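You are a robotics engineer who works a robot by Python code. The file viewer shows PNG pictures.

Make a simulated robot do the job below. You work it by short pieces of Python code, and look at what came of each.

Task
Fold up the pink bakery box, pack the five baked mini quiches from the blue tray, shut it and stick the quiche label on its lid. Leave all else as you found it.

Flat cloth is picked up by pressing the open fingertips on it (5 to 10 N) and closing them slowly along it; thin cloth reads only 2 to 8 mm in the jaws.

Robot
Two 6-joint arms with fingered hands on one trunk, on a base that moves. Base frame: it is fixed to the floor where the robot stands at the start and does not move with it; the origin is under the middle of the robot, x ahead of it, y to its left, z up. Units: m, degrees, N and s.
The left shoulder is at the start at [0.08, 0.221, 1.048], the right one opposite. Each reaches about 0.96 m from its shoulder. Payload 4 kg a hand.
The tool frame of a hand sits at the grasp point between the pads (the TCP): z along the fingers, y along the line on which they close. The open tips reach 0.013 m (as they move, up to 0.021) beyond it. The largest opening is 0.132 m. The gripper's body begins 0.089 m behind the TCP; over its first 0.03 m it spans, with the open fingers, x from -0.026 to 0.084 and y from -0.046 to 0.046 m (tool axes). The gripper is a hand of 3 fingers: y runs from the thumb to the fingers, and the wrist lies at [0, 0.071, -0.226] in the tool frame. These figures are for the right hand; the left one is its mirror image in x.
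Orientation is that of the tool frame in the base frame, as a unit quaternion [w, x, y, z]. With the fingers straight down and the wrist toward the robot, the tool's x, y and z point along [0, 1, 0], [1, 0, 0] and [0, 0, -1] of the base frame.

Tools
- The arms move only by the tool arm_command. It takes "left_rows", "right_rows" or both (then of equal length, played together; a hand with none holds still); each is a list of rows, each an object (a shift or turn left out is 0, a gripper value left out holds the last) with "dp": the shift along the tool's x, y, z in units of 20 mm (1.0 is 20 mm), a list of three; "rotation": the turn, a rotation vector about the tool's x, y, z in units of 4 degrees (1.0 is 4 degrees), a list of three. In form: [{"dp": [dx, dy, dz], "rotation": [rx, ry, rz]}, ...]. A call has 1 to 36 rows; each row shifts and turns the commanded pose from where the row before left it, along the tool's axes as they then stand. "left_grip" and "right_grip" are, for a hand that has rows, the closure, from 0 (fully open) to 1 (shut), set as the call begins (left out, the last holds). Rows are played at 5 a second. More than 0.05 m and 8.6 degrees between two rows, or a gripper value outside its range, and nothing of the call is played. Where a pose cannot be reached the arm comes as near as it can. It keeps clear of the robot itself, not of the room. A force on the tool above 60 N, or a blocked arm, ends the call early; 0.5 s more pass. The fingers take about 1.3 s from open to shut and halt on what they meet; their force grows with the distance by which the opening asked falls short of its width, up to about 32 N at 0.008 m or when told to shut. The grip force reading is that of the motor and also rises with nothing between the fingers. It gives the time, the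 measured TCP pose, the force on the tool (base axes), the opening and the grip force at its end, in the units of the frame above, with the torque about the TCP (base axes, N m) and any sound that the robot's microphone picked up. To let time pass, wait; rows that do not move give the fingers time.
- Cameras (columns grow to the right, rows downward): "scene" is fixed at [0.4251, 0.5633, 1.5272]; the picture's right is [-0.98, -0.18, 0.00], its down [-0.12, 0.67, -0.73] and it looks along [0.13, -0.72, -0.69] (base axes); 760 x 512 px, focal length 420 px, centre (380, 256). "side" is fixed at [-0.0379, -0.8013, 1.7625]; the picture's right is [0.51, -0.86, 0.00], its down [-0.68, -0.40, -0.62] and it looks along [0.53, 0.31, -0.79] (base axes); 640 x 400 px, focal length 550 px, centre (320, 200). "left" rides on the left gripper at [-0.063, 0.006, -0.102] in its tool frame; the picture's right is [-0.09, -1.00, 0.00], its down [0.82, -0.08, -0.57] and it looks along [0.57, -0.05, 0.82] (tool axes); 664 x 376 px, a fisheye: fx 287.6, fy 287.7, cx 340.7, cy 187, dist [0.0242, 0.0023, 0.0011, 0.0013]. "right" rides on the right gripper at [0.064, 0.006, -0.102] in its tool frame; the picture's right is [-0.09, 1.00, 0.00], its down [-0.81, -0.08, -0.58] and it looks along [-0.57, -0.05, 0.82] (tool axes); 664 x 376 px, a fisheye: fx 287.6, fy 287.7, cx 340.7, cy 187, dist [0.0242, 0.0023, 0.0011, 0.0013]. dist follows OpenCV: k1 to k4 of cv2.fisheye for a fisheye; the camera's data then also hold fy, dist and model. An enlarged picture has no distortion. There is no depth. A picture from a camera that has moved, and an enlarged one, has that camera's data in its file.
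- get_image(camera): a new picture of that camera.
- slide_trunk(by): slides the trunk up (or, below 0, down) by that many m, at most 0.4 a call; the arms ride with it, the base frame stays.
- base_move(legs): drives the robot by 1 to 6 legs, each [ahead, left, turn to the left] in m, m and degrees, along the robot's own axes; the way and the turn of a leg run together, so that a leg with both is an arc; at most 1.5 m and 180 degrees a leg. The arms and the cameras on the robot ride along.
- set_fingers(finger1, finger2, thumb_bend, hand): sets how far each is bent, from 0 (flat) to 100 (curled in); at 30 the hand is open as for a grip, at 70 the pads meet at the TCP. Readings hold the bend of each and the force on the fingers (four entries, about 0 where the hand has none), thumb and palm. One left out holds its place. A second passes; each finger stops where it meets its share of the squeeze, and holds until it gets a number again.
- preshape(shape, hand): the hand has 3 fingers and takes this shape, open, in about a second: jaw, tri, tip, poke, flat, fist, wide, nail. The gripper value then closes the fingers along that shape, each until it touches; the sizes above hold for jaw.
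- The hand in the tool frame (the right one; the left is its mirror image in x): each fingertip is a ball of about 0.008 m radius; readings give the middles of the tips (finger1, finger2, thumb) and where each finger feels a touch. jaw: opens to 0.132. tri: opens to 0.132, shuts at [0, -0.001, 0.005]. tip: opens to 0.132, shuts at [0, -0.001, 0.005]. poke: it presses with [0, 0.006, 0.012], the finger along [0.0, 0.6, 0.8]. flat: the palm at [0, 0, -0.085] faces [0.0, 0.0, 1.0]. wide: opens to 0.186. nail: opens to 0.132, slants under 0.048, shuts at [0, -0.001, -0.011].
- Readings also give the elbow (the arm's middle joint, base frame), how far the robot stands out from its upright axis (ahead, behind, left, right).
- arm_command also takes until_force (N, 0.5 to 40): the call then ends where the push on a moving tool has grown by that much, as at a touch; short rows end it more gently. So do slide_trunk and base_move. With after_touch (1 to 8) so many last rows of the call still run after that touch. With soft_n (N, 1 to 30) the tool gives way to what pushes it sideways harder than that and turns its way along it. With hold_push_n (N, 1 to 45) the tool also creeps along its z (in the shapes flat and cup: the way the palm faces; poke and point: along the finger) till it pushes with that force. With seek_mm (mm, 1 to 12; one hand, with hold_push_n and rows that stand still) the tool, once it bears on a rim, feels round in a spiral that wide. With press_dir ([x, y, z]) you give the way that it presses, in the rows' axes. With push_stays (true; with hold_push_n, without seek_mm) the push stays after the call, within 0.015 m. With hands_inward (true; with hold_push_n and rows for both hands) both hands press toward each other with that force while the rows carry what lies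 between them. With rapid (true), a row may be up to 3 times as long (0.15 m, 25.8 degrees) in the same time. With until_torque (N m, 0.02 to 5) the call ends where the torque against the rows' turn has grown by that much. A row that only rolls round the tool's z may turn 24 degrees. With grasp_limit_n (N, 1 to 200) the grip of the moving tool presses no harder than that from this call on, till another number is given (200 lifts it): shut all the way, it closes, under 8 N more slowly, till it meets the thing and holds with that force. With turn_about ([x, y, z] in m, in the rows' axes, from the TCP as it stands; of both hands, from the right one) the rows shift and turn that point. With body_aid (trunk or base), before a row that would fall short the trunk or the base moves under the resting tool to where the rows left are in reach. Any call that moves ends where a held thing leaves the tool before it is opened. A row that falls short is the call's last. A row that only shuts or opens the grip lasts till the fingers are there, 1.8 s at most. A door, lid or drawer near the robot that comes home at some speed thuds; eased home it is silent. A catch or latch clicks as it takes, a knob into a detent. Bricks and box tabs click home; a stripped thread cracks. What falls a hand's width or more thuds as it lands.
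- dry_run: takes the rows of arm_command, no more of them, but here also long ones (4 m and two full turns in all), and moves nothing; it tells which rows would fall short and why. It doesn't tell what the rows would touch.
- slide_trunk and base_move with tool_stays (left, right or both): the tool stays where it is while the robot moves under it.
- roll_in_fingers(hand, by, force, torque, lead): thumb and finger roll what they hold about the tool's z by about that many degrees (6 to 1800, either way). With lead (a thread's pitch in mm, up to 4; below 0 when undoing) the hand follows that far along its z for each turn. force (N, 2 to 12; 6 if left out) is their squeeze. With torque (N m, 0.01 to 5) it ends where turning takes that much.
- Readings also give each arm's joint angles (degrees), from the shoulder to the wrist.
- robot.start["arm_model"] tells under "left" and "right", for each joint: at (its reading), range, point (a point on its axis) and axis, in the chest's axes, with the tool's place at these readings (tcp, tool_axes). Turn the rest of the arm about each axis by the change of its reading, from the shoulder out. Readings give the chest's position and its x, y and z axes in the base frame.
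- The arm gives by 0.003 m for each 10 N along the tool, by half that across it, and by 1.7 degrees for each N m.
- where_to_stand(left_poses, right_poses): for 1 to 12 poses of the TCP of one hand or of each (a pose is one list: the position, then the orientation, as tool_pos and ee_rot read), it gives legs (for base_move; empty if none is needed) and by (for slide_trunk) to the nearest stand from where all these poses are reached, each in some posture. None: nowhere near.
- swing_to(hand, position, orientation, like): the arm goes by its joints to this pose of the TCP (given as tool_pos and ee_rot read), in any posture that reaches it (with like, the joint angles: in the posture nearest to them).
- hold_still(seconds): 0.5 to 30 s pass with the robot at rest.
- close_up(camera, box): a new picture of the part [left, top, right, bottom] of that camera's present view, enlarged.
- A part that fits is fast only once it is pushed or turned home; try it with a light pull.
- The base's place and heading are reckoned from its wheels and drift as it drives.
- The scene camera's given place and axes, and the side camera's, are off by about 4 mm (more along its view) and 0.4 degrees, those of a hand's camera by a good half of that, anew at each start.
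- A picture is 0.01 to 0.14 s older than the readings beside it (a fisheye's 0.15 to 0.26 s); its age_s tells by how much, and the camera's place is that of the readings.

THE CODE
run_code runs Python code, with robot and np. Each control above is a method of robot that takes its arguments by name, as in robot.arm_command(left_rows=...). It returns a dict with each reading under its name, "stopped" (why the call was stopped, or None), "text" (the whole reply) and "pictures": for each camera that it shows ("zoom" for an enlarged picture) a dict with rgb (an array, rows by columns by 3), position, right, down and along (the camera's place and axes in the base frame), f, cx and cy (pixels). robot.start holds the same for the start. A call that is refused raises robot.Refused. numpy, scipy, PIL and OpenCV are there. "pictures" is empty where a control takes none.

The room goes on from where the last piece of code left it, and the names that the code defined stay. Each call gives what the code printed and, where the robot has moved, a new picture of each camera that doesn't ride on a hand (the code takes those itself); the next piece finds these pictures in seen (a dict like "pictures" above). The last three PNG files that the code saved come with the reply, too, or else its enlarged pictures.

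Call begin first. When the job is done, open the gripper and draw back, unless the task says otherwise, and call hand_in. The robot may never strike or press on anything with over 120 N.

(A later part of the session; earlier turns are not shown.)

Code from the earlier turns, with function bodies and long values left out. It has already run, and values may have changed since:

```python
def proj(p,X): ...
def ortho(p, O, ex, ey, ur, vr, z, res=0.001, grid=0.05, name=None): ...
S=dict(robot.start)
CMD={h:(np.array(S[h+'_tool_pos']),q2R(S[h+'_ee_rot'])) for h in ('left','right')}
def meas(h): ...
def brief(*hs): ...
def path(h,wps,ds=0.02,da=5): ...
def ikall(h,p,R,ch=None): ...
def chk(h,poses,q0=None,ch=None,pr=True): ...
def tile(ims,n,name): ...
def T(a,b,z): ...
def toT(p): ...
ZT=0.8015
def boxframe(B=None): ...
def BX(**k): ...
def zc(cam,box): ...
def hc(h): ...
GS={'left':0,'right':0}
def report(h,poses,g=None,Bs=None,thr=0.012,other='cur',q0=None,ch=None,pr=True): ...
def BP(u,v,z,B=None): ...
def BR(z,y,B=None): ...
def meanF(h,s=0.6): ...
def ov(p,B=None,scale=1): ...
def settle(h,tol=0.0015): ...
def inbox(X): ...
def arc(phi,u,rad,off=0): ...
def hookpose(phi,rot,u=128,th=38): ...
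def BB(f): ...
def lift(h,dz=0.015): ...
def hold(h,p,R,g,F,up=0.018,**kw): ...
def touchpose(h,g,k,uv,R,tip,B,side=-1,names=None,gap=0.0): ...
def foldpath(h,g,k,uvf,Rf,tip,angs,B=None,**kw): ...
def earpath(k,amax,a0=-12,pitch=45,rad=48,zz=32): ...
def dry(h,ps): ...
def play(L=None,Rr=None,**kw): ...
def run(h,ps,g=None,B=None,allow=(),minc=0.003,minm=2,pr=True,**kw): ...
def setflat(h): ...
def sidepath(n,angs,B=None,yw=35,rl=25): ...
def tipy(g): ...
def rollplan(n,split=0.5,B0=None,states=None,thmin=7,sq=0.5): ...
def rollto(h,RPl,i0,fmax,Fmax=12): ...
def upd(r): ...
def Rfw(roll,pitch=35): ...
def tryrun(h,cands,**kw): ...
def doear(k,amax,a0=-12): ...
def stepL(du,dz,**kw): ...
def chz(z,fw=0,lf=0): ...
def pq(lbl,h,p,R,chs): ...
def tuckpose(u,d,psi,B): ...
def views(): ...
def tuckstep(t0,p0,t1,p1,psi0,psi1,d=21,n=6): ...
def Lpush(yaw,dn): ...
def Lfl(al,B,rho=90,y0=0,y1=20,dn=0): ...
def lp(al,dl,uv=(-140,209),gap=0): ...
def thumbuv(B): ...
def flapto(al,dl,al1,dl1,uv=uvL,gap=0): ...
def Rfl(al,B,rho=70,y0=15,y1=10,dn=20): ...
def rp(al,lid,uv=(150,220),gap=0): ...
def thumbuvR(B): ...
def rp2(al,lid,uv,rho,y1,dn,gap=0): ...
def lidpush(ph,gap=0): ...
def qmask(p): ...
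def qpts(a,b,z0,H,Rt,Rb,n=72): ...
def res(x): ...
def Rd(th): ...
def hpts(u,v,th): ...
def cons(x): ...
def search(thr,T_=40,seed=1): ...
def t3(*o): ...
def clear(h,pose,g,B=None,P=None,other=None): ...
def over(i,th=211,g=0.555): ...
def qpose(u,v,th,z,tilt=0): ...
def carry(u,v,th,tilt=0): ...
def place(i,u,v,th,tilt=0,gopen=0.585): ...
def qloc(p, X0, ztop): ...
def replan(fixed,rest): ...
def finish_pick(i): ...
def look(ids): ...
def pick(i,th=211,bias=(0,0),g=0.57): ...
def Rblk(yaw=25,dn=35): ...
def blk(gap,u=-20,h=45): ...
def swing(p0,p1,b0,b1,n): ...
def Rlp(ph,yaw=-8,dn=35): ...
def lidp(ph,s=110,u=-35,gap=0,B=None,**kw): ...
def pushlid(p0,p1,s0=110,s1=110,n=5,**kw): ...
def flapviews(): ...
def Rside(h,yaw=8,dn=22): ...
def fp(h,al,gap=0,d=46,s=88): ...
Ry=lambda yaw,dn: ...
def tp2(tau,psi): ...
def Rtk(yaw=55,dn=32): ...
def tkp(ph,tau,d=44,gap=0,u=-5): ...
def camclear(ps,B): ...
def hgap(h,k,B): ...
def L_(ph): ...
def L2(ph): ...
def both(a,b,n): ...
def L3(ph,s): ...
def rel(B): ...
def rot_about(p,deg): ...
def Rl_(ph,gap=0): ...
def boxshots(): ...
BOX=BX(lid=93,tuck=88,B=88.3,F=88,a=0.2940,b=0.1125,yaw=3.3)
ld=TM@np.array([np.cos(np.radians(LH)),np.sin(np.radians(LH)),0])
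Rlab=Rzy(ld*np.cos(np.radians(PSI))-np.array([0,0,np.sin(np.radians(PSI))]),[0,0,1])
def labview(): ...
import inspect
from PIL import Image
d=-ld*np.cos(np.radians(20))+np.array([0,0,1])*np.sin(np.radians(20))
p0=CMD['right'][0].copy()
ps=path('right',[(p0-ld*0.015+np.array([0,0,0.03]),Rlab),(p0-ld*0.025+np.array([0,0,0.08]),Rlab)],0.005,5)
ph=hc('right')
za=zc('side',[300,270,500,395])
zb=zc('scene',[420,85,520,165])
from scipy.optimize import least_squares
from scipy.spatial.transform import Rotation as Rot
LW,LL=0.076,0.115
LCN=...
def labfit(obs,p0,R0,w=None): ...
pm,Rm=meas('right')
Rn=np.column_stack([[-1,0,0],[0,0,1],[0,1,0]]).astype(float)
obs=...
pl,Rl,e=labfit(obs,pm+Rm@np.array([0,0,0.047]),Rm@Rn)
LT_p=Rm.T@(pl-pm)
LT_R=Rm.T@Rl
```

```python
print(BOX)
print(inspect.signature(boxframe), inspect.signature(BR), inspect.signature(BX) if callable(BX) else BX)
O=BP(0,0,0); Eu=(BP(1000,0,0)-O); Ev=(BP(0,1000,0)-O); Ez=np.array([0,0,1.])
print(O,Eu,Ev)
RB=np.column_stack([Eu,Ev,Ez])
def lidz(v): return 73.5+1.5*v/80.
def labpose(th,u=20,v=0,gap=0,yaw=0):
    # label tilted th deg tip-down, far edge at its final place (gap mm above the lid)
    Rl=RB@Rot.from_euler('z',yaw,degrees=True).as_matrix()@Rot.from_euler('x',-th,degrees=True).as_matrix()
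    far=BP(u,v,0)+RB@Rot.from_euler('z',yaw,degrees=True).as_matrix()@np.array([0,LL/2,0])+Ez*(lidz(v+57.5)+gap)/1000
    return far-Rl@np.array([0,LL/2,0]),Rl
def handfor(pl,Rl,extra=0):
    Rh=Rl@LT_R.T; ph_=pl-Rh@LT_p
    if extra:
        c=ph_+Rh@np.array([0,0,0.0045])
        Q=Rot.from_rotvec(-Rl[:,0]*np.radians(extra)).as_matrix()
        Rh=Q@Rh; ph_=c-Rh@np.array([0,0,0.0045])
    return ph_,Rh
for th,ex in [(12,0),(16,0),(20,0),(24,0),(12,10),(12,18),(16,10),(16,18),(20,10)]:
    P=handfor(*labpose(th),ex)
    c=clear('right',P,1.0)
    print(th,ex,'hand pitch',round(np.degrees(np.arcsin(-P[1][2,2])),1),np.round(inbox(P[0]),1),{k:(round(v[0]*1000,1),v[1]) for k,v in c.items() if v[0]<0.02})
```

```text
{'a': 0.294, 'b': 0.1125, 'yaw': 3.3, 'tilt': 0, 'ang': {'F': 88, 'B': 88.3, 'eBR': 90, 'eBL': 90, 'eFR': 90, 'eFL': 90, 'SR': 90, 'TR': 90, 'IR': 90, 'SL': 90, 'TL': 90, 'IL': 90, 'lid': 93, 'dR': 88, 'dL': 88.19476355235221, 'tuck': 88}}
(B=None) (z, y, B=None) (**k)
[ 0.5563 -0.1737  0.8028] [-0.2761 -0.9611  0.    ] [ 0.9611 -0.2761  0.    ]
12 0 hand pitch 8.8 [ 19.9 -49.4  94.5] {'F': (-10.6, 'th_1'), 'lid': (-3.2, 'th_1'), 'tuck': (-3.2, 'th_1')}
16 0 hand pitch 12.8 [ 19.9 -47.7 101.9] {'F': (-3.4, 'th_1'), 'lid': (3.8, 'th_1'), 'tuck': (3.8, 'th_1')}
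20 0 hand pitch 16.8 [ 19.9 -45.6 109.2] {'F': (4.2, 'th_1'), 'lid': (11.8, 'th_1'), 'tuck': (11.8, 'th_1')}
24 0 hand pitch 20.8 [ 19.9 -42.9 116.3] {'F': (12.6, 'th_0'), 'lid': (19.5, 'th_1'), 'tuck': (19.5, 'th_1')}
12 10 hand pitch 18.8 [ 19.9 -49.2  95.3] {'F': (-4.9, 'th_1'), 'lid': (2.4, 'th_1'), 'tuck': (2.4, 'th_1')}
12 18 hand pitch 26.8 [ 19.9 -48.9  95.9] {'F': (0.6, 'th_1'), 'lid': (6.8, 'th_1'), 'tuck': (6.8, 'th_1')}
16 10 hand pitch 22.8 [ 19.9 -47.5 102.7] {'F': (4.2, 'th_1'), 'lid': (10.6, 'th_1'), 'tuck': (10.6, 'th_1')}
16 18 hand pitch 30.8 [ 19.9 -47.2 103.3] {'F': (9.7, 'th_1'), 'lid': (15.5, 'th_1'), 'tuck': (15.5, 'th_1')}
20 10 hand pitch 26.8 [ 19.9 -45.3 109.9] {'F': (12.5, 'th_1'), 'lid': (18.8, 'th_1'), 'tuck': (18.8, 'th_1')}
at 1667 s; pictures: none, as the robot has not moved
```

```python
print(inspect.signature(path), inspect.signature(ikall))
Pp=handfor(*labpose(24,gap=25))
Pa=handfor(*labpose(24,gap=0)); Pb=handfor(*labpose(16),8)
pc,Rc=CMD['right']
print('now T',toT(pc), 'target T',toT(Pp[0]))
def slerp(R0,R1,t): return R0@Rot.from_rotvec(Rot.from_matrix(R0.T@R1).as_rotvec()*t).as_matrix()
w1=(T(0.75,0.08,ZT+0.19),slerp(Rc,Pp[1],0.25)); w2=(T(0.5,0.08,ZT+0.19),slerp(Rc,Pp[1],0.75)); w3=(Pp[0]+Ez*0.03,Pp[1])
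ps=path('right',[w1,w2,w3,Pp,Pa,Pb],0.02,4)
print(len(ps))
report('right',ps,1.0)
def rows_of(h,ps,start=None):
    p0,R0=start if start is not None else CMD[h]; rows=[]
    for p,R in ps:
        rows.append({'dp':list(R0.T@(p-p0)/0.02),'rotation':list(np.degrees(Rot.from_matrix(R0.T@R).as_rotvec())/4)}); p0,R0=p,R
    return rows
r=robot.dry_run(right_rows=rows_of('right',[w1,w2,w3,Pp,Pa,Pb])); print(r['text'][:900])
```

```text
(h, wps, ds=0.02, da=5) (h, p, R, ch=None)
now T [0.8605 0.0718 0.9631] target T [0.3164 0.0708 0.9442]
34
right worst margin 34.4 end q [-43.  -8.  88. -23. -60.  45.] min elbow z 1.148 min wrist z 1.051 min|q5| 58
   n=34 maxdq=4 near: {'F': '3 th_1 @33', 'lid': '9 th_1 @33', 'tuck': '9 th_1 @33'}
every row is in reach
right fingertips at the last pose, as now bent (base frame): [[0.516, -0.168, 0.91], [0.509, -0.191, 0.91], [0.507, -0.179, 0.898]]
at 1667 s; pictures: scene, side
```

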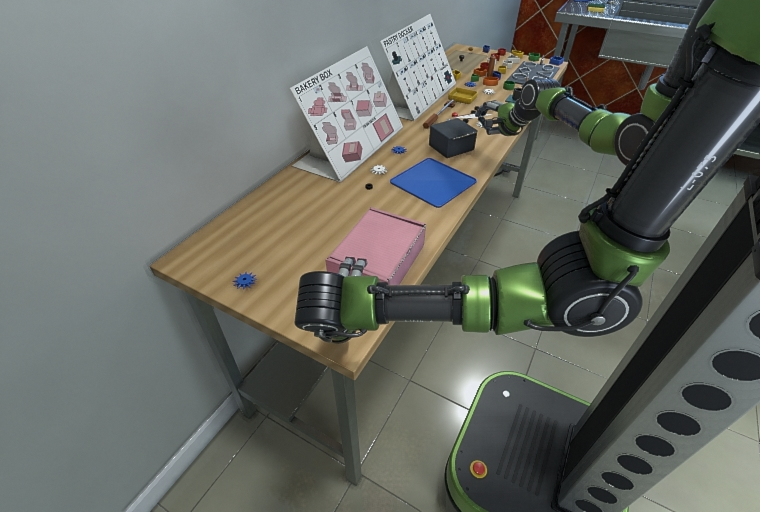

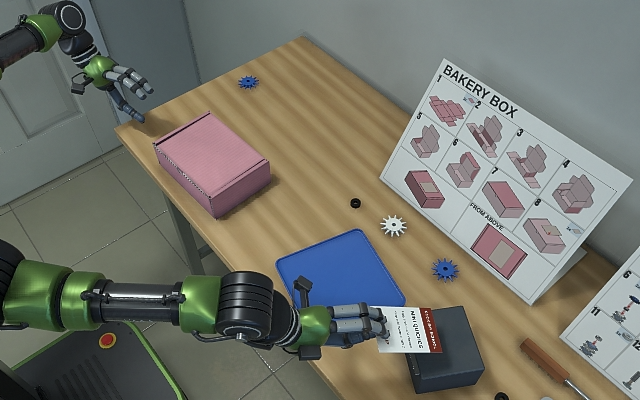

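```python
Pw=(Pb[0]-Ev*0.06+Ez*0.01,Pb[1])
r=robot.dry_run(right_rows=rows_of('right',[w1,w2,w3,Pp,Pa,Pb,Pw,(Pw[0]+Ez*0.06,Pw[1])])); print(r['text'][:600])
# left: shut jaw, thumb tip on label near far end
TH_=np.array([0,-0.0085,0.004])
def Lthumb(u,v,z,R): # thumb ball bottom at box (u,v,z mm)
    return BP(u,v,z)+Ez*0.008-R@TH_, R
for yaw in (0,15,30,45):
  for dn in (45,55,65,75):
    R=Ry(yaw,dn); P=Lthumb(20,42,79,R)
    c=clear('left',P,1.0,other=None)
    pre=(P[0]+Ez*0.04,R)
    mid=(BP(-120,0,150),slerp(CMD['left'][1],R,0.6))
    ps=path('left',[mid,pre,P],0.02,5)
    print(yaw,dn,{k:(round(v[0]*1000,1),v[1]) for k,v in c.items() if v[0]<0.02}, end=' '); chk('left',ps)
zref=zc('side',[140,100,290,230]); zref2=zc('scene',[310,195,440,295])
tile([ov(zref),ov(zref2)],2,'a.png')
```

```text
every row is in reach
right fingertips at the last pose, as now bent (base frame): [[0.458, -0.152, 0.979], [0.451, -0.175, 0.98], [0.449, -0.162, 0.967]]
0 45 {'lid': (9.7, 'th_tip')} left worst margin 22.2 end q [-13.  22.  60.   5. -81. -75.] min elbow z 1.151 min wrist z 1.087 min|q5| 81
0 55 {'lid': (9.3, 'th_tip')} left worst margin 20.3 end q [-17.  24.  60.  -5. -86. -69.] min elbow z 1.151 min wrist z 1.091 min|q5| 86
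0 65 {'lid': (8.8, 'th_tip')} left worst margin 17.3 end q [-21.  27.  56. -14. -90. -65.] min elbow z 1.151 min wrist z 1.091 min|q5| 87
0 75 {'lid': (8.2, 'th_tip')} left worst margin 13.8 end q [-25.  31.  50. -22. -93. -61.] min elbow z 1.151 min wrist z 1.090 min|q5| 87
15 45 {'lid': (9.7, 'th_tip')} left worst margin 22.9 end q [-14.  18.  67.   4. -82. -58.] min elbow z 1.151 min wrist z 1.087 min|q5| 82
15 55 {'lid': (9.3, 'th_tip')} left worst margin 19.3 end q [-18.  21.  64.  -4. -88. -54.] min elbow z 1.151 min wrist z 1.091 min|q5| 87
15 65 {'B': (19.7, 'f2_tip'), 'lid': (8.8, 'th_tip')} left worst margin 13.8 end q [-21.  26.  58. -12. -94. -50.] min elbow z 1.151 min wrist z 1.094 min|q5| 87
15 75 {'B': (18.1, 'f2_tip'), 'lid': (8.2, 'th_tip')} left worst margin 9.3 end q [-25.  32.  48. -18. -98. -47.] min elbow z 1.151 min wrist z 1.091 min|q5| 87
30 45 {'lid': (9.7, 'th_tip')} left worst margin 24.0 end q [-16.  14.  72.   3. -82. -41.] min elbow z 1.150 min wrist z 1.087 min|q5| 82
30 55 {'lid': (9.3, 'th_tip')} left worst margin 17.5 end q [-19.  19.  68.  -3. -90. -37.] min elbow z 1.150 min wrist z 1.091 min|q5| 87
30 65 {'B': (18.4, 'f2_tip'), 'lid': (8.8, 'th_tip')} left worst margin 10.7 end q [-22.  25.  60.  -9. -97. -35.] min elbow z 1.150 min wrist z 1.091 min|q5| 87
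30 75 {'B': (16.7, 'f2_tip'), 'lid': (8.2, 'th_tip')} left worst margin 5.5 end q [ -24.   33.   47.  -13. -101.  -32.] min elbow z 1.150 min wrist z 1.090 min|q5| 87
45 45 {'lid': (9.7, 'th_tip')} left worst margin 25.2 end q [-19.  11.  75.   2. -82. -23.] min elbow z 1.149 min wrist z 1.087 min|q5| 82
45 55 {'lid': (9.3, 'th_tip')} left worst margin 16.1 end q [-21.  17.  70.  -2. -92. -21.] min elbow z 1.149 min wrist z 1.088 min|q5| 86
45 65 {'B': (18.0, 'f2_tip'), 'lid': (8.8, 'th_tip')} left worst margin 8.5 end q [-22.  24.  61.  -5. -99. -19.] min elbow z 1.150 min wrist z 1.090 min|q5| 87
45 75 {'B': (16.1, 'f2_tip'), 'lid': (8.1, 'th_tip')} left worst margin 2.9 end q [ -24.   33.   46.   -8. -103.  -18.] min elbow z 1.150 min wrist z 1.090 min|q5| 87
at 1667 s; pictures: scene, side, a.png
```

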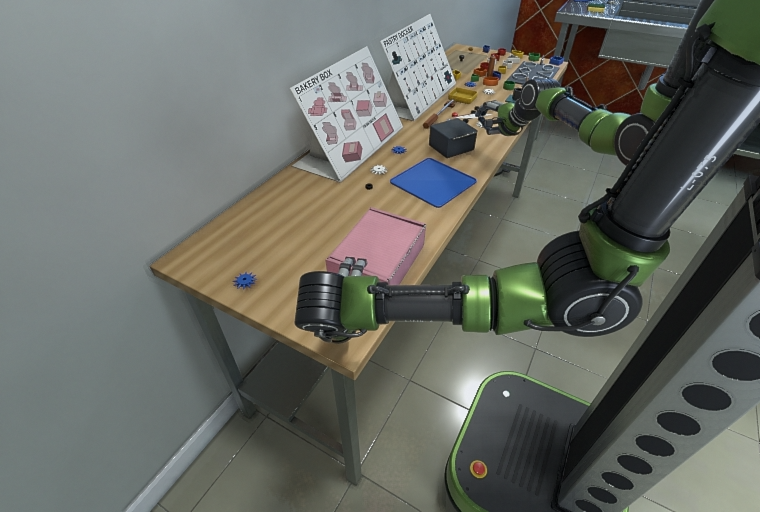

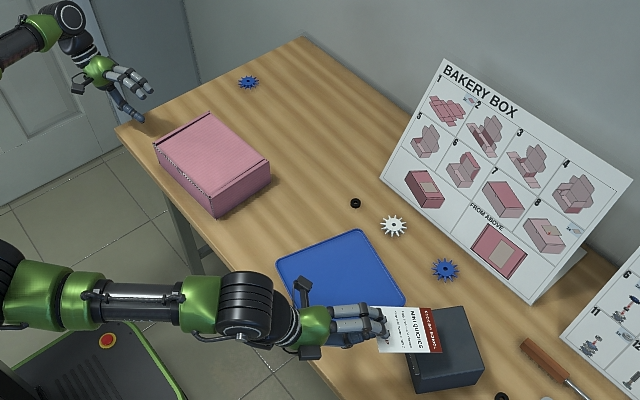

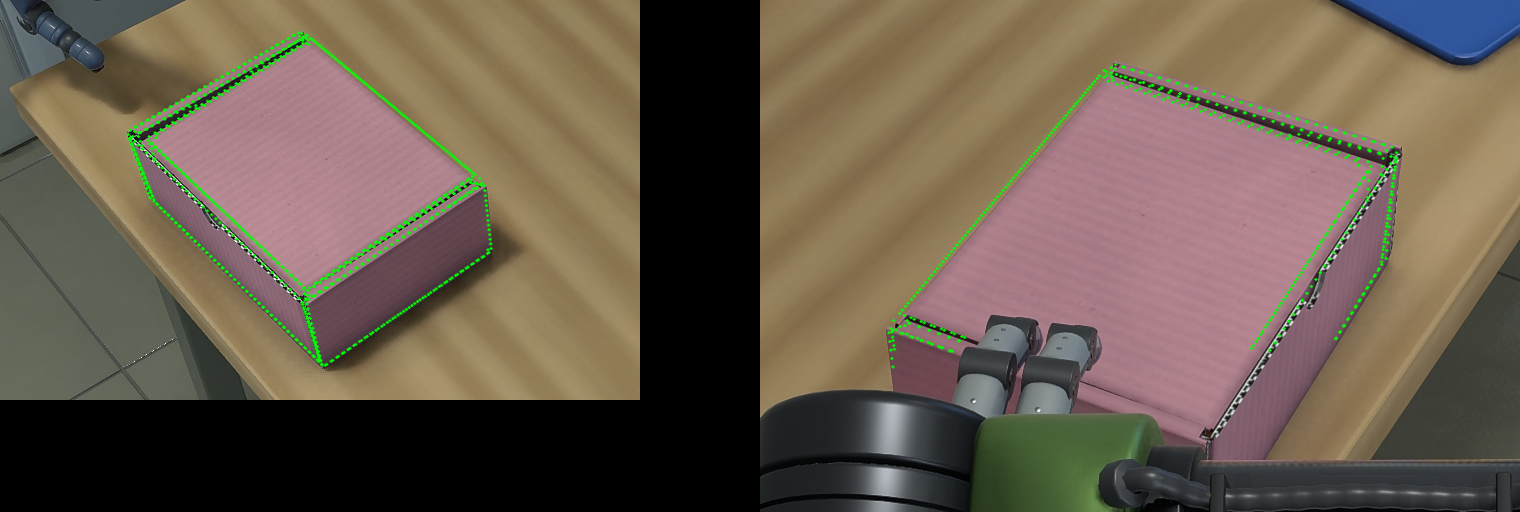

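```python
ps=path('right',[w1,w2,w3],0.015,3)
print(len(ps))
r=run('right',ps[:30],g=None)
if len(ps)>30: r=run('right',ps[30:],g=None)
print(S['stopped'],S['right_touch'])
r=run('right',path('right',[Pp],0.008,3),g=None,until_force=3)
settle('right',0.0007); brief('right')
import cv2
def drawlab(p,pl,Rl,col=(0,255,0),img=None):
    im=np.ascontiguousarray(p['rgb'].copy() if img is None else img)
    for k in LCN:
        q=np.array(proj(p,pl+Rl@LCN[k])).ravel()[:2]; cv2.circle(im,(int(round(q[0])),int(round(q[1]))),2,col,-1)
    return im
def labnow():
    pm,Rm=meas('right'); return pm+Rm@LT_p,Rm@LT_R
def labshots(cur=True):
    za=zc('side',[150,95,290,215]); zb=zc('scene',[320,185,450,285]); ph=hc('right')
    ims=[]
    for p in (za,zb):
        im=drawlab(p,*labpose(0),col=(0,0,255))
        if cur: im=drawlab(p,*labnow(),img=im)
        ims.append(im)
    tile(ims,2,'b.png')
    im=drawlab(ph,*labpose(0),col=(0,0,255))
    if cur: im=drawlab(ph,*labnow(),img=im)
    Image.fromarray(im).resize((1328,752),Image.LANCZOS).save('a.png')
    return za,zb,ph
za,zb,ph=labshots()
```

```text
38
right worst margin 34.4 end q [-26. -18. 109. -16. -67.  29.] min elbow z 1.148 min wrist z 1.104 min|q5| 57
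   n=30 maxdq=3 near: {}
right worst margin 38.2 end q [-42. -10. 102. -21. -70.  40.] min elbow z 1.149 min wrist z 1.120 min|q5| 67
   n=8 maxdq=2 near: {}
None [[0.012, 0.0012, 0.004], [-0.011, 0.0003, 0.0048], [0.0001, -0.0003, 0.004]]
right worst margin 45.7 end q [-42.  -9.  96. -21. -66.  41.] min elbow z 1.149 min wrist z 1.090 min|q5| 66
   n=4 maxdq=1 near: {}
right p [ 0.5076 -0.181   0.9452] err mm [-2. -0.  1.] aerr 0.2 F [0.3, 0.1, -0.8] w 0.0 ff [3.5, 4.0, 0.0, 0.0, 7.4, 0.0] q [-42.2, -9.7, 0.0, 96.7, -21.6, -66.3, 41.7]
at 1678 s; pictures: scene, side, b.png, a.png
```

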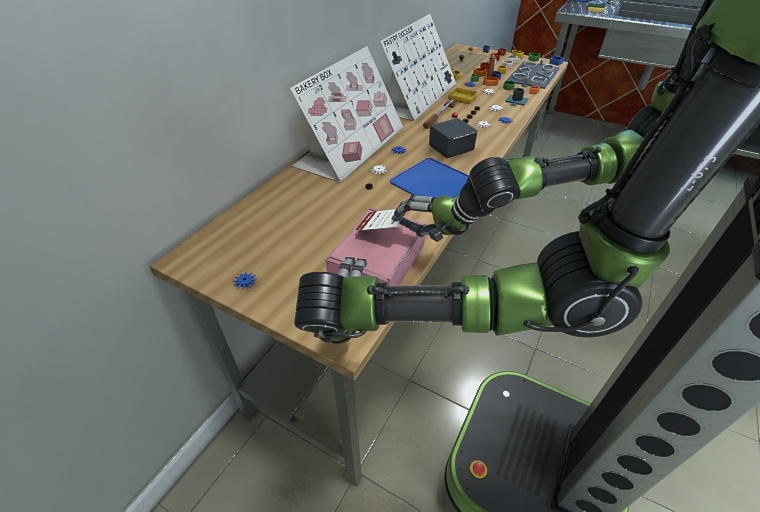

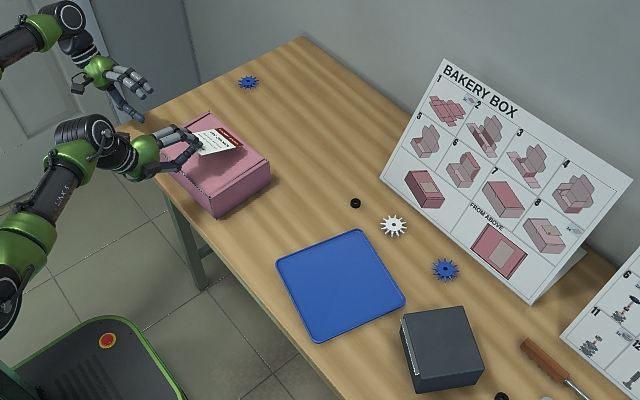

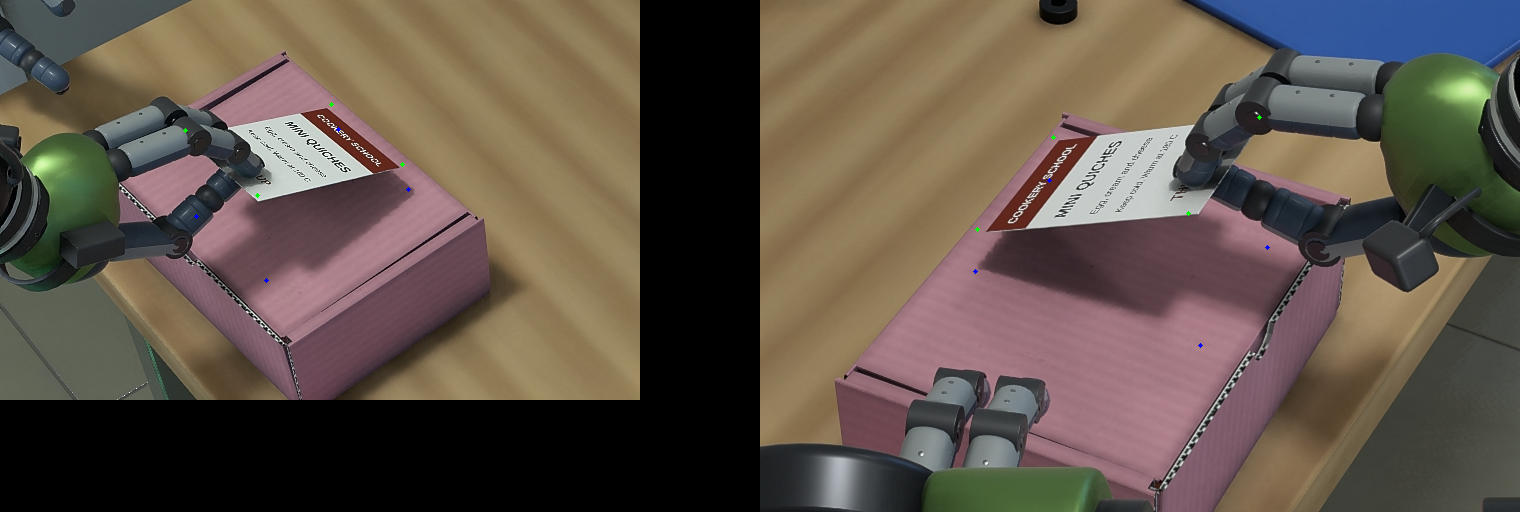

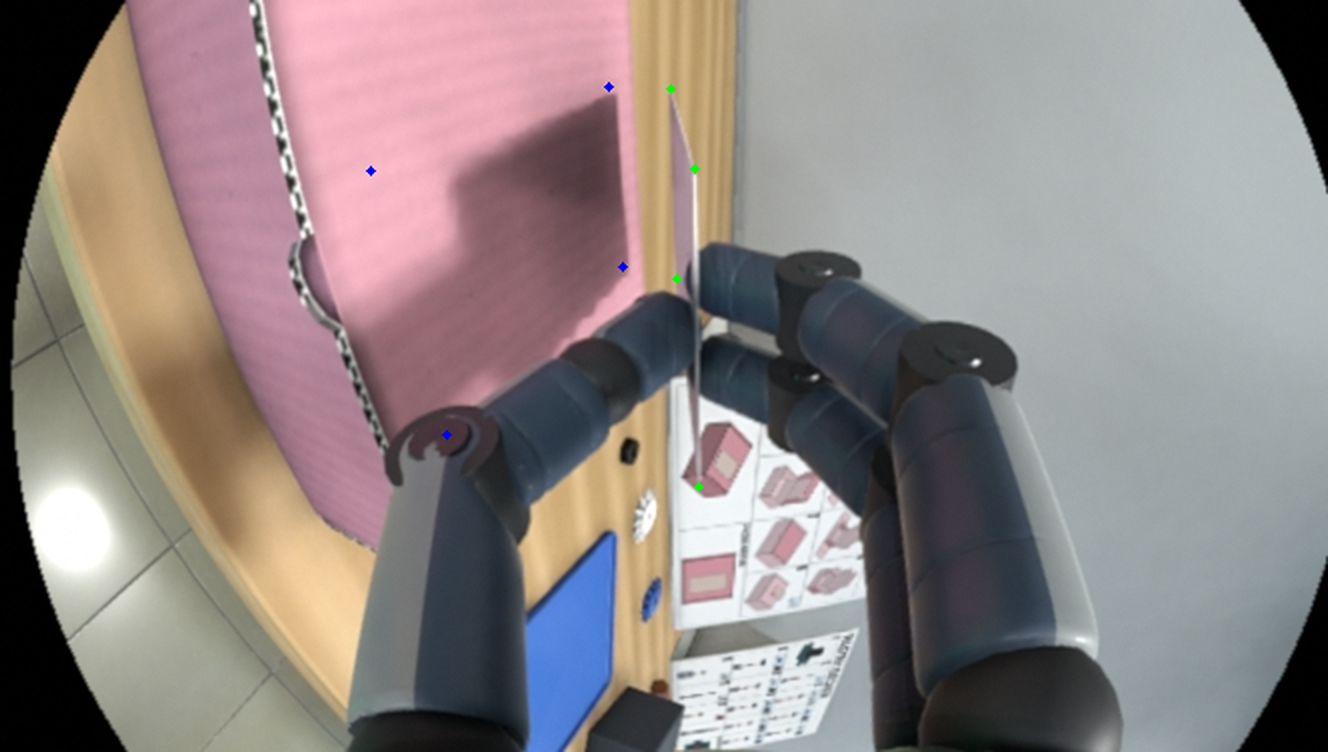

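```python
import scipy.ndimage as ndi
def crop(p,uv,r=20,s=8):
    im=Image.fromarray(p['rgb']).crop((int(uv[0])-r,int(uv[1])-r,int(uv[0])+r,int(uv[1])+r)).resize((2*r*s,2*r*s),Image.BICUBIC); a=np.array(im)
    cv2.drawMarker(a,(int((uv[0]-int(uv[0])+r+0.5)*s),int((uv[1]-int(uv[1])+r+0.5)*s)),(0,255,0),cv2.MARKER_CROSS,14,1); return a
obs=[(za,'TL',(328,108),1),(za,'TR',(399,168),1),(za,'BR',(259,201),1),(zb,'TL',(226,231),1),(zb,'TR',(299,141),1),(zb,'BL',(439,213),1)]
pl,Rl,e=labfit(obs,*labnow()); print(np.round(e,1))
pk,Rk=labnow()
print('cam - kin (box axes mm)',np.round(RB.T@(pl-pk)*1000,1),'rot',np.round(np.degrees(RB.T@Rot.from_matrix(Rl@Rk.T).as_rotvec()),1))
for k in LCN: print(k,np.round(inbox(pl+Rl@LCN[k]),1),np.round(inbox(pk+Rk@LCN[k]),1))
tile([crop(o[0],o[2],15,8) for o in obs],6,'c.png')
# ortho views of the lid in the box frame
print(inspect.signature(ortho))
```

```text
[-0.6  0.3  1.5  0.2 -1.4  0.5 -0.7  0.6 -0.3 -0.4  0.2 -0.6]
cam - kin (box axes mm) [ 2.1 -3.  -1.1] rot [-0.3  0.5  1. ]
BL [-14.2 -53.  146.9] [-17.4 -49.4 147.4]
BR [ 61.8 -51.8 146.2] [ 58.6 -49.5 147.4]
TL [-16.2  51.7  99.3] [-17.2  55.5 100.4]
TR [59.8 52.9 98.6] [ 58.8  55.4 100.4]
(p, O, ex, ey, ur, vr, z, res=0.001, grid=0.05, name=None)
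at 1678 s; pictures: c.png
```

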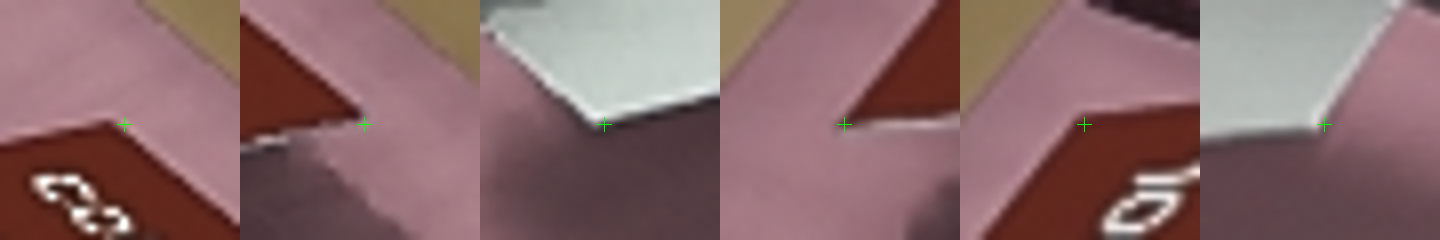

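```python
def lidortho(p,z=74.5,res=0.0004,r=(0.125,0.095)):
    us=np.arange(-r[0],r[0],res); vs=np.arange(r[1],-r[1],-res)
    U,Vv=np.meshgrid(us,vs); X=O+U[...,None]*Eu+Vv[...,None]*Ev+Ez*z/1000
    q=np.array(proj(p,X.reshape(-1,3))).reshape(len(vs),len(us),-1)
    im=cv2.remap(p['rgb'],q[...,0].astype(np.float32),q[...,1].astype(np.float32),cv2.INTER_CUBIC)
    im=np.ascontiguousarray(im)
    for u in range(-120,121,20):
        for v in range(-80,81,20):
            cv2.circle(im,(int(round((u/1000+r[0])/res)),int(round((r[1]-v/1000)/res))),2 if (u==0 or v==0) else 1,(0,255,255),-1)
    return im
tile([lidortho(zref,76),lidortho(zref2,76)],2,'a.png')
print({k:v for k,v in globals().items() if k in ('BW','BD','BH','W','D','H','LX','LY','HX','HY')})
```

```text
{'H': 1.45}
at 1678 s; pictures: a.png
```

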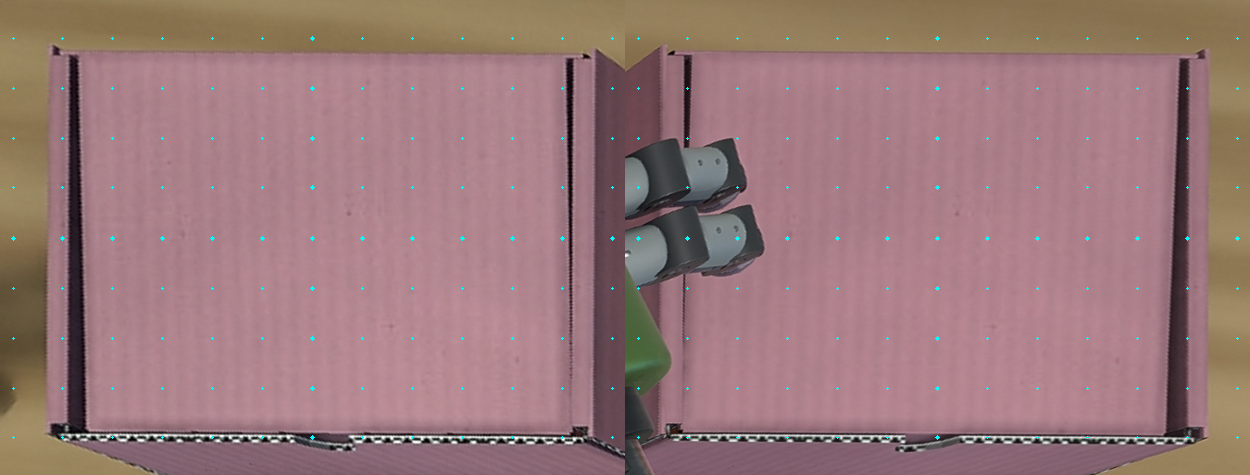

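```python
AIM=dict(u=19.6,v=1.0,yaw=-1.2)
P1=handfor(*labpose(21,gap=5,**AIM))
r=run('right',path('right',[P1],0.005,2),g=None,until_force=3); print(S['stopped'])
settle('right',0.0007); brief('right')
pk,Rk=labnow()
for k in LCN: print(k,np.round(inbox(pk+Rk@LCN[k]),1))
za,zb,ph=labshots()
```

```text
right worst margin 50.3 end q [-44.  -9.  89. -26. -60.  48.] min elbow z 1.148 min wrist z 1.055 min|q5| 60
   n=6 maxdq=1 near: {'F': '2 th_1 @5', 'lid': '7 th_1 @5', 'tuck': '7 th_1 @5'}
Traceback (most recent call last):
  File "code192", line 3, in <module>
    r=run('right',path('right',[P1],0.005,2),g=None,until_force=3); print(S['stopped'])
  File "code62", line 24, in run
    if w<minm or bad: raise RuntimeError('not played: margin %.0f, %s'%(w,bad))
                      ^^^^^^^^^^^^^^^^^^^^^^^^^^^^^^^^^^^^^^^^^^^^^^^^^^^^^^^^^
RuntimeError: not played: margin 50, {'F': (0.001547485105979548, 'th_1', 5)}
at 1678 s; pictures: none, as the robot has not moved
```

```python
print(GS)
for g in (0.8,0.9,1.0):
    c=clear('right',P1,g); print(g,{k:(round(v[0]*1000,1),v[1]) for k,v in c.items() if v[0]<0.02})
print(np.round(inbox(P1[0]),1), np.degrees(np.arcsin(-P1[1][2,2])))
```

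```text
{'left': 0.3, 'right': 0.8}
0.8 {'F': (1.5, 'th_1'), 'lid': (7.5, 'th_1'), 'tuck': (7.5, 'th_1')}
0.9 {'F': (4.3, 'th_1'), 'lid': (10.6, 'th_1'), 'tuck': (10.6, 'th_1')}
1.0 {'F': (10.1, 'th_0'), 'lid': (17.4, 'th_1'), 'tuck': (17.4, 'th_1')}
[ 18.6 -43.9 116. ] 17.797108821556428
at 1678 s; pictures: none, as the robot has not moved
```

```python
GS['right']=1.0
r=run('right',path('right',[P1],0.005,2),g=None,until_force=3); print(S['stopped'])
settle('right',0.0007); brief('right')
pk,Rk=labnow()
for k in LCN: print(k,np.round(inbox(pk+Rk@LCN[k]),1))
za,zb,ph=labshots()
```

```text
right worst margin 50.3 end q [-44.  -9.  89. -26. -60.  48.] min elbow z 1.148 min wrist z 1.055 min|q5| 60
   n=6 maxdq=1 near: {'F': '10 th_0 @5'}
None
right p [ 0.5086 -0.1793  0.9196] err mm [-0.4  0.1  0.7] aerr 0.2 F [0.2, -0.4, 0.6] w 0.0 ff [3.5, 3.9, 0.0, 0.0, 7.4, 0.0] q [-44.1, -8.9, 0.0, 89.8, -26.7, -59.8, 48.8]
BL [-19.4 -48.5 121.5]
BR [ 56.6 -50.1 121.5]
TL [-17.2  59.   80.6]
TR [58.8 57.4 80.7]
at 1681 s; pictures: scene, side, b.png, a.png
```

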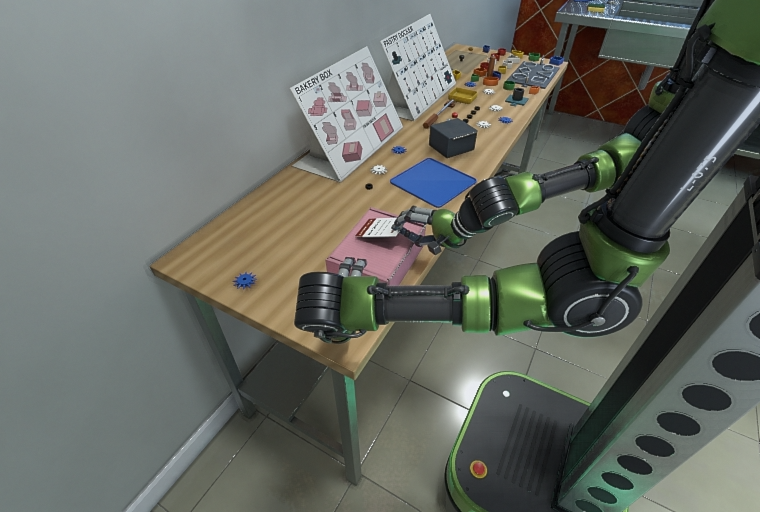

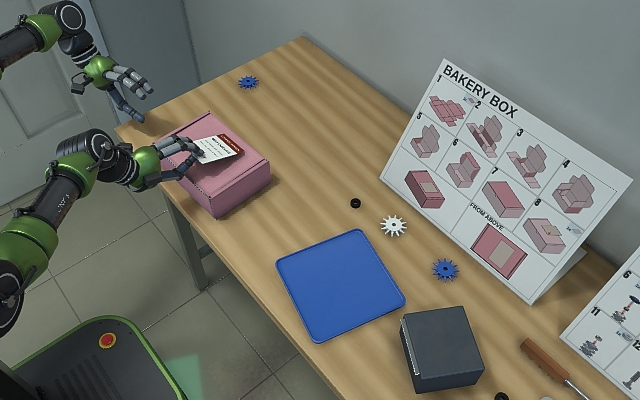

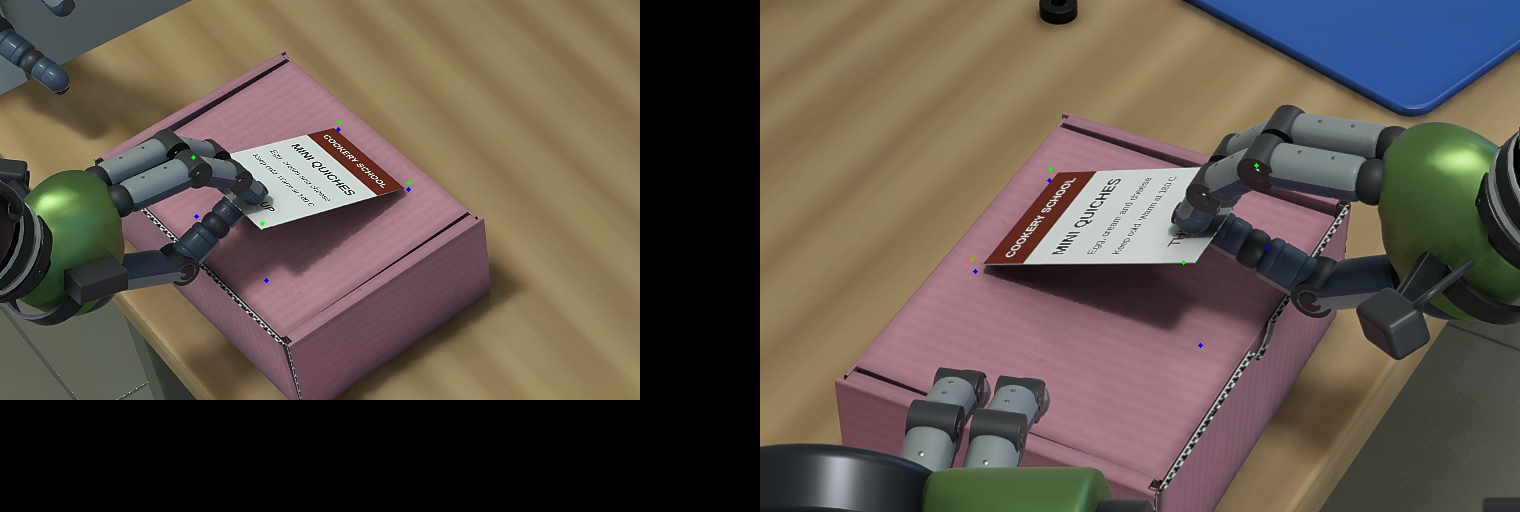

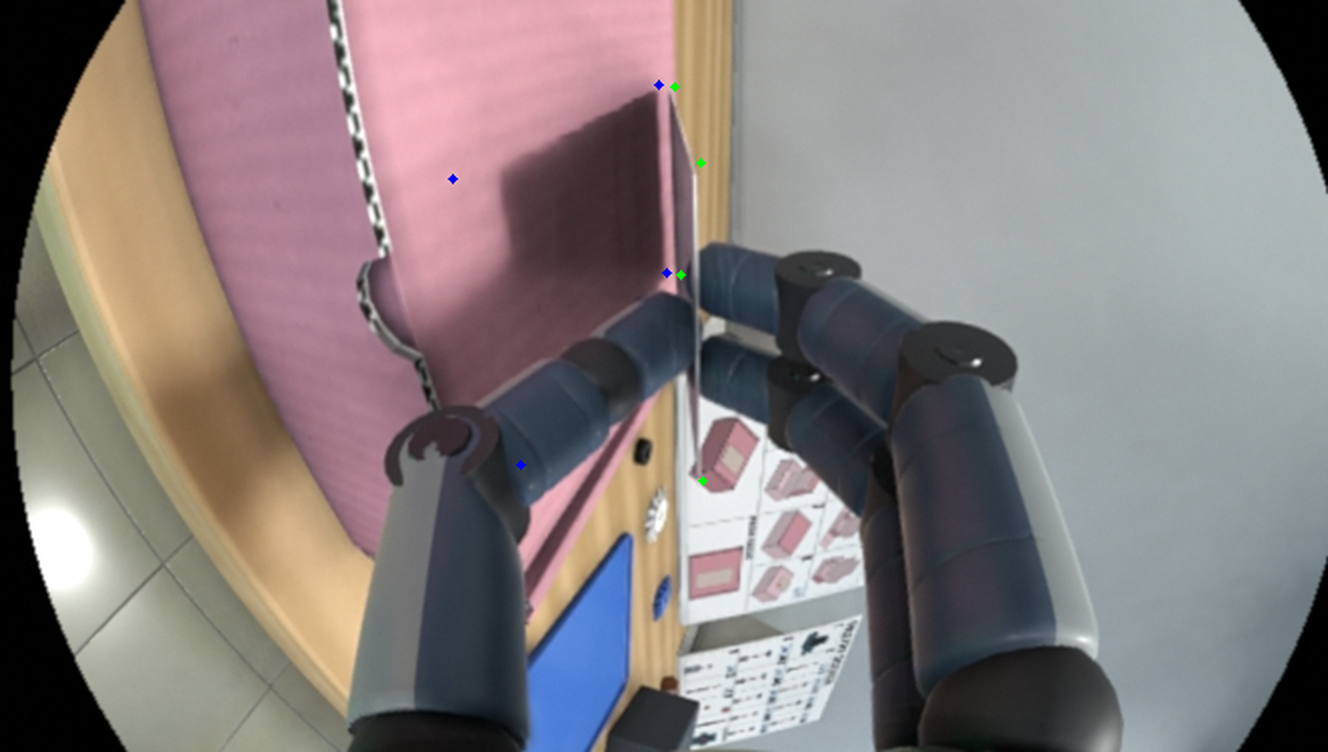

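```python
obs=[(za,'TL',(335,127),1),(za,'TR',(404,189),1),(za,'BR',(263,229),1),(zb,'TL',(224,264),1),(zb,'TR',(298,172),1),(zb,'BL',(435,263),1)]
pl,Rl,e=labfit(obs,*labnow()); print(np.round(e,1))
hold(0.5) if False else None
r=robot.hold_still(seconds=0.5); upd(r); brief('right')
pk,Rk=labnow()
print('cam - kin (box axes mm)',np.round(RB.T@(pl-pk)*1000,1),'rot',np.round(np.degrees(RB.T@Rot.from_matrix(Rl@Rk.T).as_rotvec()),1))
for k in LCN: print(k,np.round(inbox(pl+Rl@LCN[k]),1),np.round(inbox(pk+Rk@LCN[k]),1))
RL=Ry(10,60)
PL=Lthumb(20,45,78,RL); preL=(PL[0]+Ez*0.03,RL); midL=(BP(-130,10,150),slerp(CMD['left'][1],RL,0.6))
ps=path('left',[(CMD['left'][0]+Ez*0.03,CMD['left'][1]),midL,preL],0.02,5)
report('left',ps+[PL],1.0,thr=0.04)
```

```text
[-0.3  1.7  1.3 -0.5 -2.   0.4 -1.3 -0.1 -0.6  0.2  0.6 -0.8]
right p [ 0.5088 -0.1792  0.9198] err mm [-0.2  0.2  0.9] aerr 0.2 F [0.5, -0.4, 0.5] w 0.0 ff [3.4, 4.1, 0.0, 0.0, 7.4, 0.0] q [-44.0, -8.9, 0.0, 89.8, -26.7, -59.8, 48.7]
cam - kin (box axes mm) [ 2.4 -4.1 -1.6] rot [-0.5 -0.   1.1]
BL [-16.2 -53.  120.4] [-19.6 -48.3 121.7]
BR [ 59.8 -53.1 120.6] [ 56.4 -49.9 121.7]
TL [-16.   54.1  78.7] [-17.3  59.2  80.8]
TR [60.  54.1 78.9] [58.7 57.6 80.9]
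left worst margin 18.8 end q [-19.  25.  60.  -9. -90. -57.] min elbow z 1.149 min wrist z 1.087 min|q5| 88
   n=17 maxdq=7 near: {'B': '18 f2_tip @16', 'lid': '8 th_tip @16', 'other': '17 cam/f1_0 @16'}
at 1681 s; pictures: scene, side
```

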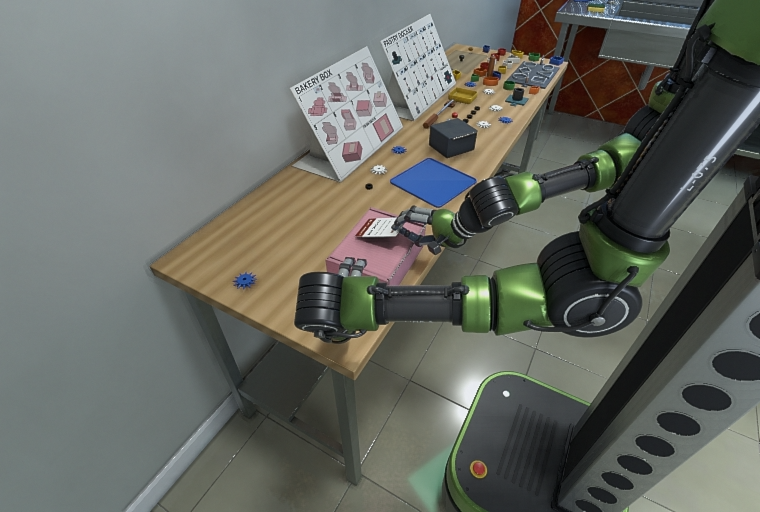

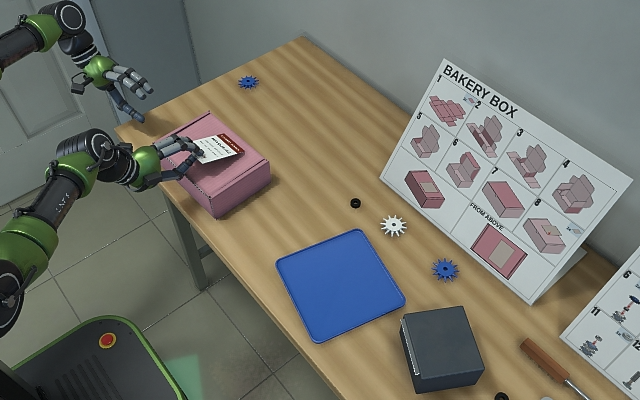

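```python
AIM=dict(u=19.4,v=2.2,yaw=-1.2)
wps=[handfor(*labpose(21,gap=0,**AIM)),handfor(*labpose(19,**AIM),5),handfor(*labpose(16.5,**AIM),12)]
r=run('right',path('right',wps,0.002,1.2),g=None,until_force=2.5); print(S['stopped'],'click' in S['text'])
brief('right'); print(meanF('right'), S['right_touch'])
za,zb,ph=labshots(False)
for yaw in (-20,-10,0,10):
  for dn in (50,60):
    RL=Ry(yaw,dn); PL=Lthumb(18,45,77,RL); preL=(PL[0]+Ez*0.03,RL); midL=(BP(-130,10,150),slerp(CMD['left'][1],RL,0.6))
    ps=path('left',[(CMD['left'][0]+Ez*0.03,CMD['left'][1]),midL,preL],0.02,5)
    print(yaw,dn,end=' '); report('left',ps+[PL],1.0,thr=0.06)
```

```text
right worst margin 49.4 end q [-42.  -7.  90. -19. -66.  42.] min elbow z 1.148 min wrist z 1.050 min|q5| 59
   n=10 maxdq=1 near: {'F': '5 th_1 @5'}
None False
right p [ 0.5076 -0.178   0.9086] err mm [-0.5  0.9  2. ] aerr 0.2 F [-0.4, 0.6, 0.4] w 0.0 ff [3.5, 4.7, 0.0, 0.0, 7.8, 0.1] q [-41.9, -7.2, 0.0, 90.3, -19.2, -65.8, 42.5]
(array([-0. , -1.1,  0.8]), [3.5, 4.7, 0.1, 0.0, 8.0, 0.1]) [[0.0125, 0.0006, 0.0051], [-0.0109, 0.0001, 0.0059], [-0.0002, -0.0005, 0.0026]]
-20 50 left worst margin 21.5 end q [-14.  30.  48.  -0. -79. -93.] min elbow z 1.149 min wrist z 1.087 min|q5| 79
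   n=17 maxdq=8 near: {'B': '18 th_0 @16', 'eBL': '56 th_0 @11', 'SL': '51 th_0 @11', 'TL': '50 th_0 @12', 'IL': '50 th_0 @12', 'lid': '7 th_tip @16', 'dR': '58 f2_2 @16', 'dL': '52 th_0 @12'}
-20 60 left worst margin 21.0 end q [-18.  29.  52. -10. -82. -87.] min elbow z 1.149 min wrist z 1.087 min|q5| 82
   n=17 maxdq=7 near: {'B': '23 f2_tip @16', 'TR': '56 f2_1 @16', 'IR': '56 f2_1 @16', 'SL': '57 th_tip @9', 'TL': '56 th_tip @9', 'IL': '56 th_tip @9', 'lid': '7 th_tip @16', 'dR': '53 f2_1 @16', 'dL': '59 th_2 @10'}
-10 50 left worst margin 21.4 end q [-14.  27.  54.  -0. -81. -83.] min elbow z 1.149 min wrist z 1.087 min|q5| 81
   n=16 maxdq=7 near: {'B': '22 f2_tip @15', 'eBL': '56 th_0 @11', 'SL': '51 th_0 @10', 'TL': '50 th_0 @11', 'IL': '50 th_0 @11', 'lid': '7 th_tip @15', 'dR': '59 f2_2 @15', 'dL': '52 th_0 @11'}
-10 60 left worst margin 20.2 end q [-18.  27.  55. -10. -85. -77.] min elbow z 1.149 min wrist z 1.087 min|q5| 85
   n=17 maxdq=7 near: {'B': '21 f2_tip @16', 'TR': '57 f2_1 @16', 'IR': '57 f2_1 @16', 'SL': '57 th_tip @9', 'TL': '56 th_tip @9', 'IL': '56 th_tip @9', 'lid': '7 th_tip @16', 'dR': '54 f2_1 @16', 'dL': '59 th_2 @10', 'other': '40 cam/f1_0 @16'}
0 50 left worst margin 21.3 end q [-14.  24.  59.  -0. -83. -72.] min elbow z 1.149 min wrist z 1.087 min|q5| 83
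   n=16 maxdq=7 near: {'B': '20 f2_tip @15', 'eBL': '56 th_0 @11', 'SL': '51 th_0 @10', 'TL': '50 th_0 @11', 'IL': '50 th_0 @11', 'lid': '7 th_tip @15', 'dL': '52 th_0 @11', 'other': '34 cam/f1_0 @15'}
0 60 left worst margin 19.5 end q [-19.  26.  57.  -9. -87. -67.] min elbow z 1.149 min wrist z 1.087 min|q5| 87
   n=16 maxdq=7 near: {'B': '19 f2_tip @15', 'TR': '59 f1_1 @15', 'IR': '59 f1_1 @15', 'SL': '57 th_tip @8', 'TL': '56 th_tip @8', 'IL': '56 th_tip @8', 'lid': '7 th_tip @15', 'dR': '56 f2_1 @15', 'dL': '59 th_2 @9', 'other': '29 cam/f1_0 @15'}
10 50 left worst margin 21.4 end q [-15.  21.  63.  -0. -84. -62.] min elbow z 1.149 min wrist z 1.087 min|q5| 84
   n=16 maxdq=6 near: {'B': '19 f2_tip @15', 'eBL': '57 th_0 @11', 'SL': '51 th_0 @10', 'TL': '50 th_0 @11', 'IL': '50 th_0 @11', 'lid': '7 th_tip @15', 'dR': '59 f1_2 @15', 'dL': '52 th_0 @11', 'other': '21 cam/f1_0 @15'}
10 60 left worst margin 18.8 end q [-19.  24.  60.  -9. -90. -57.] min elbow z 1.149 min wrist z 1.087 min|q5| 88
   n=16 maxdq=7 near: {'B': '18 f2_tip @15', 'TR': '57 f1_1 @15', 'IR': '57 f1_1 @15', 'SL': '57 th_tip @8', 'TL': '56 th_tip @8', 'IL': '56 th_tip @8', 'lid': '7 th_tip @15', 'dR': '54 f1_1 @15', 'dL': '59 th_2 @9', 'other': '20 cam/f1_0 @15'}
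at 1684 s; pictures: scene, side, b.png, a.png
```

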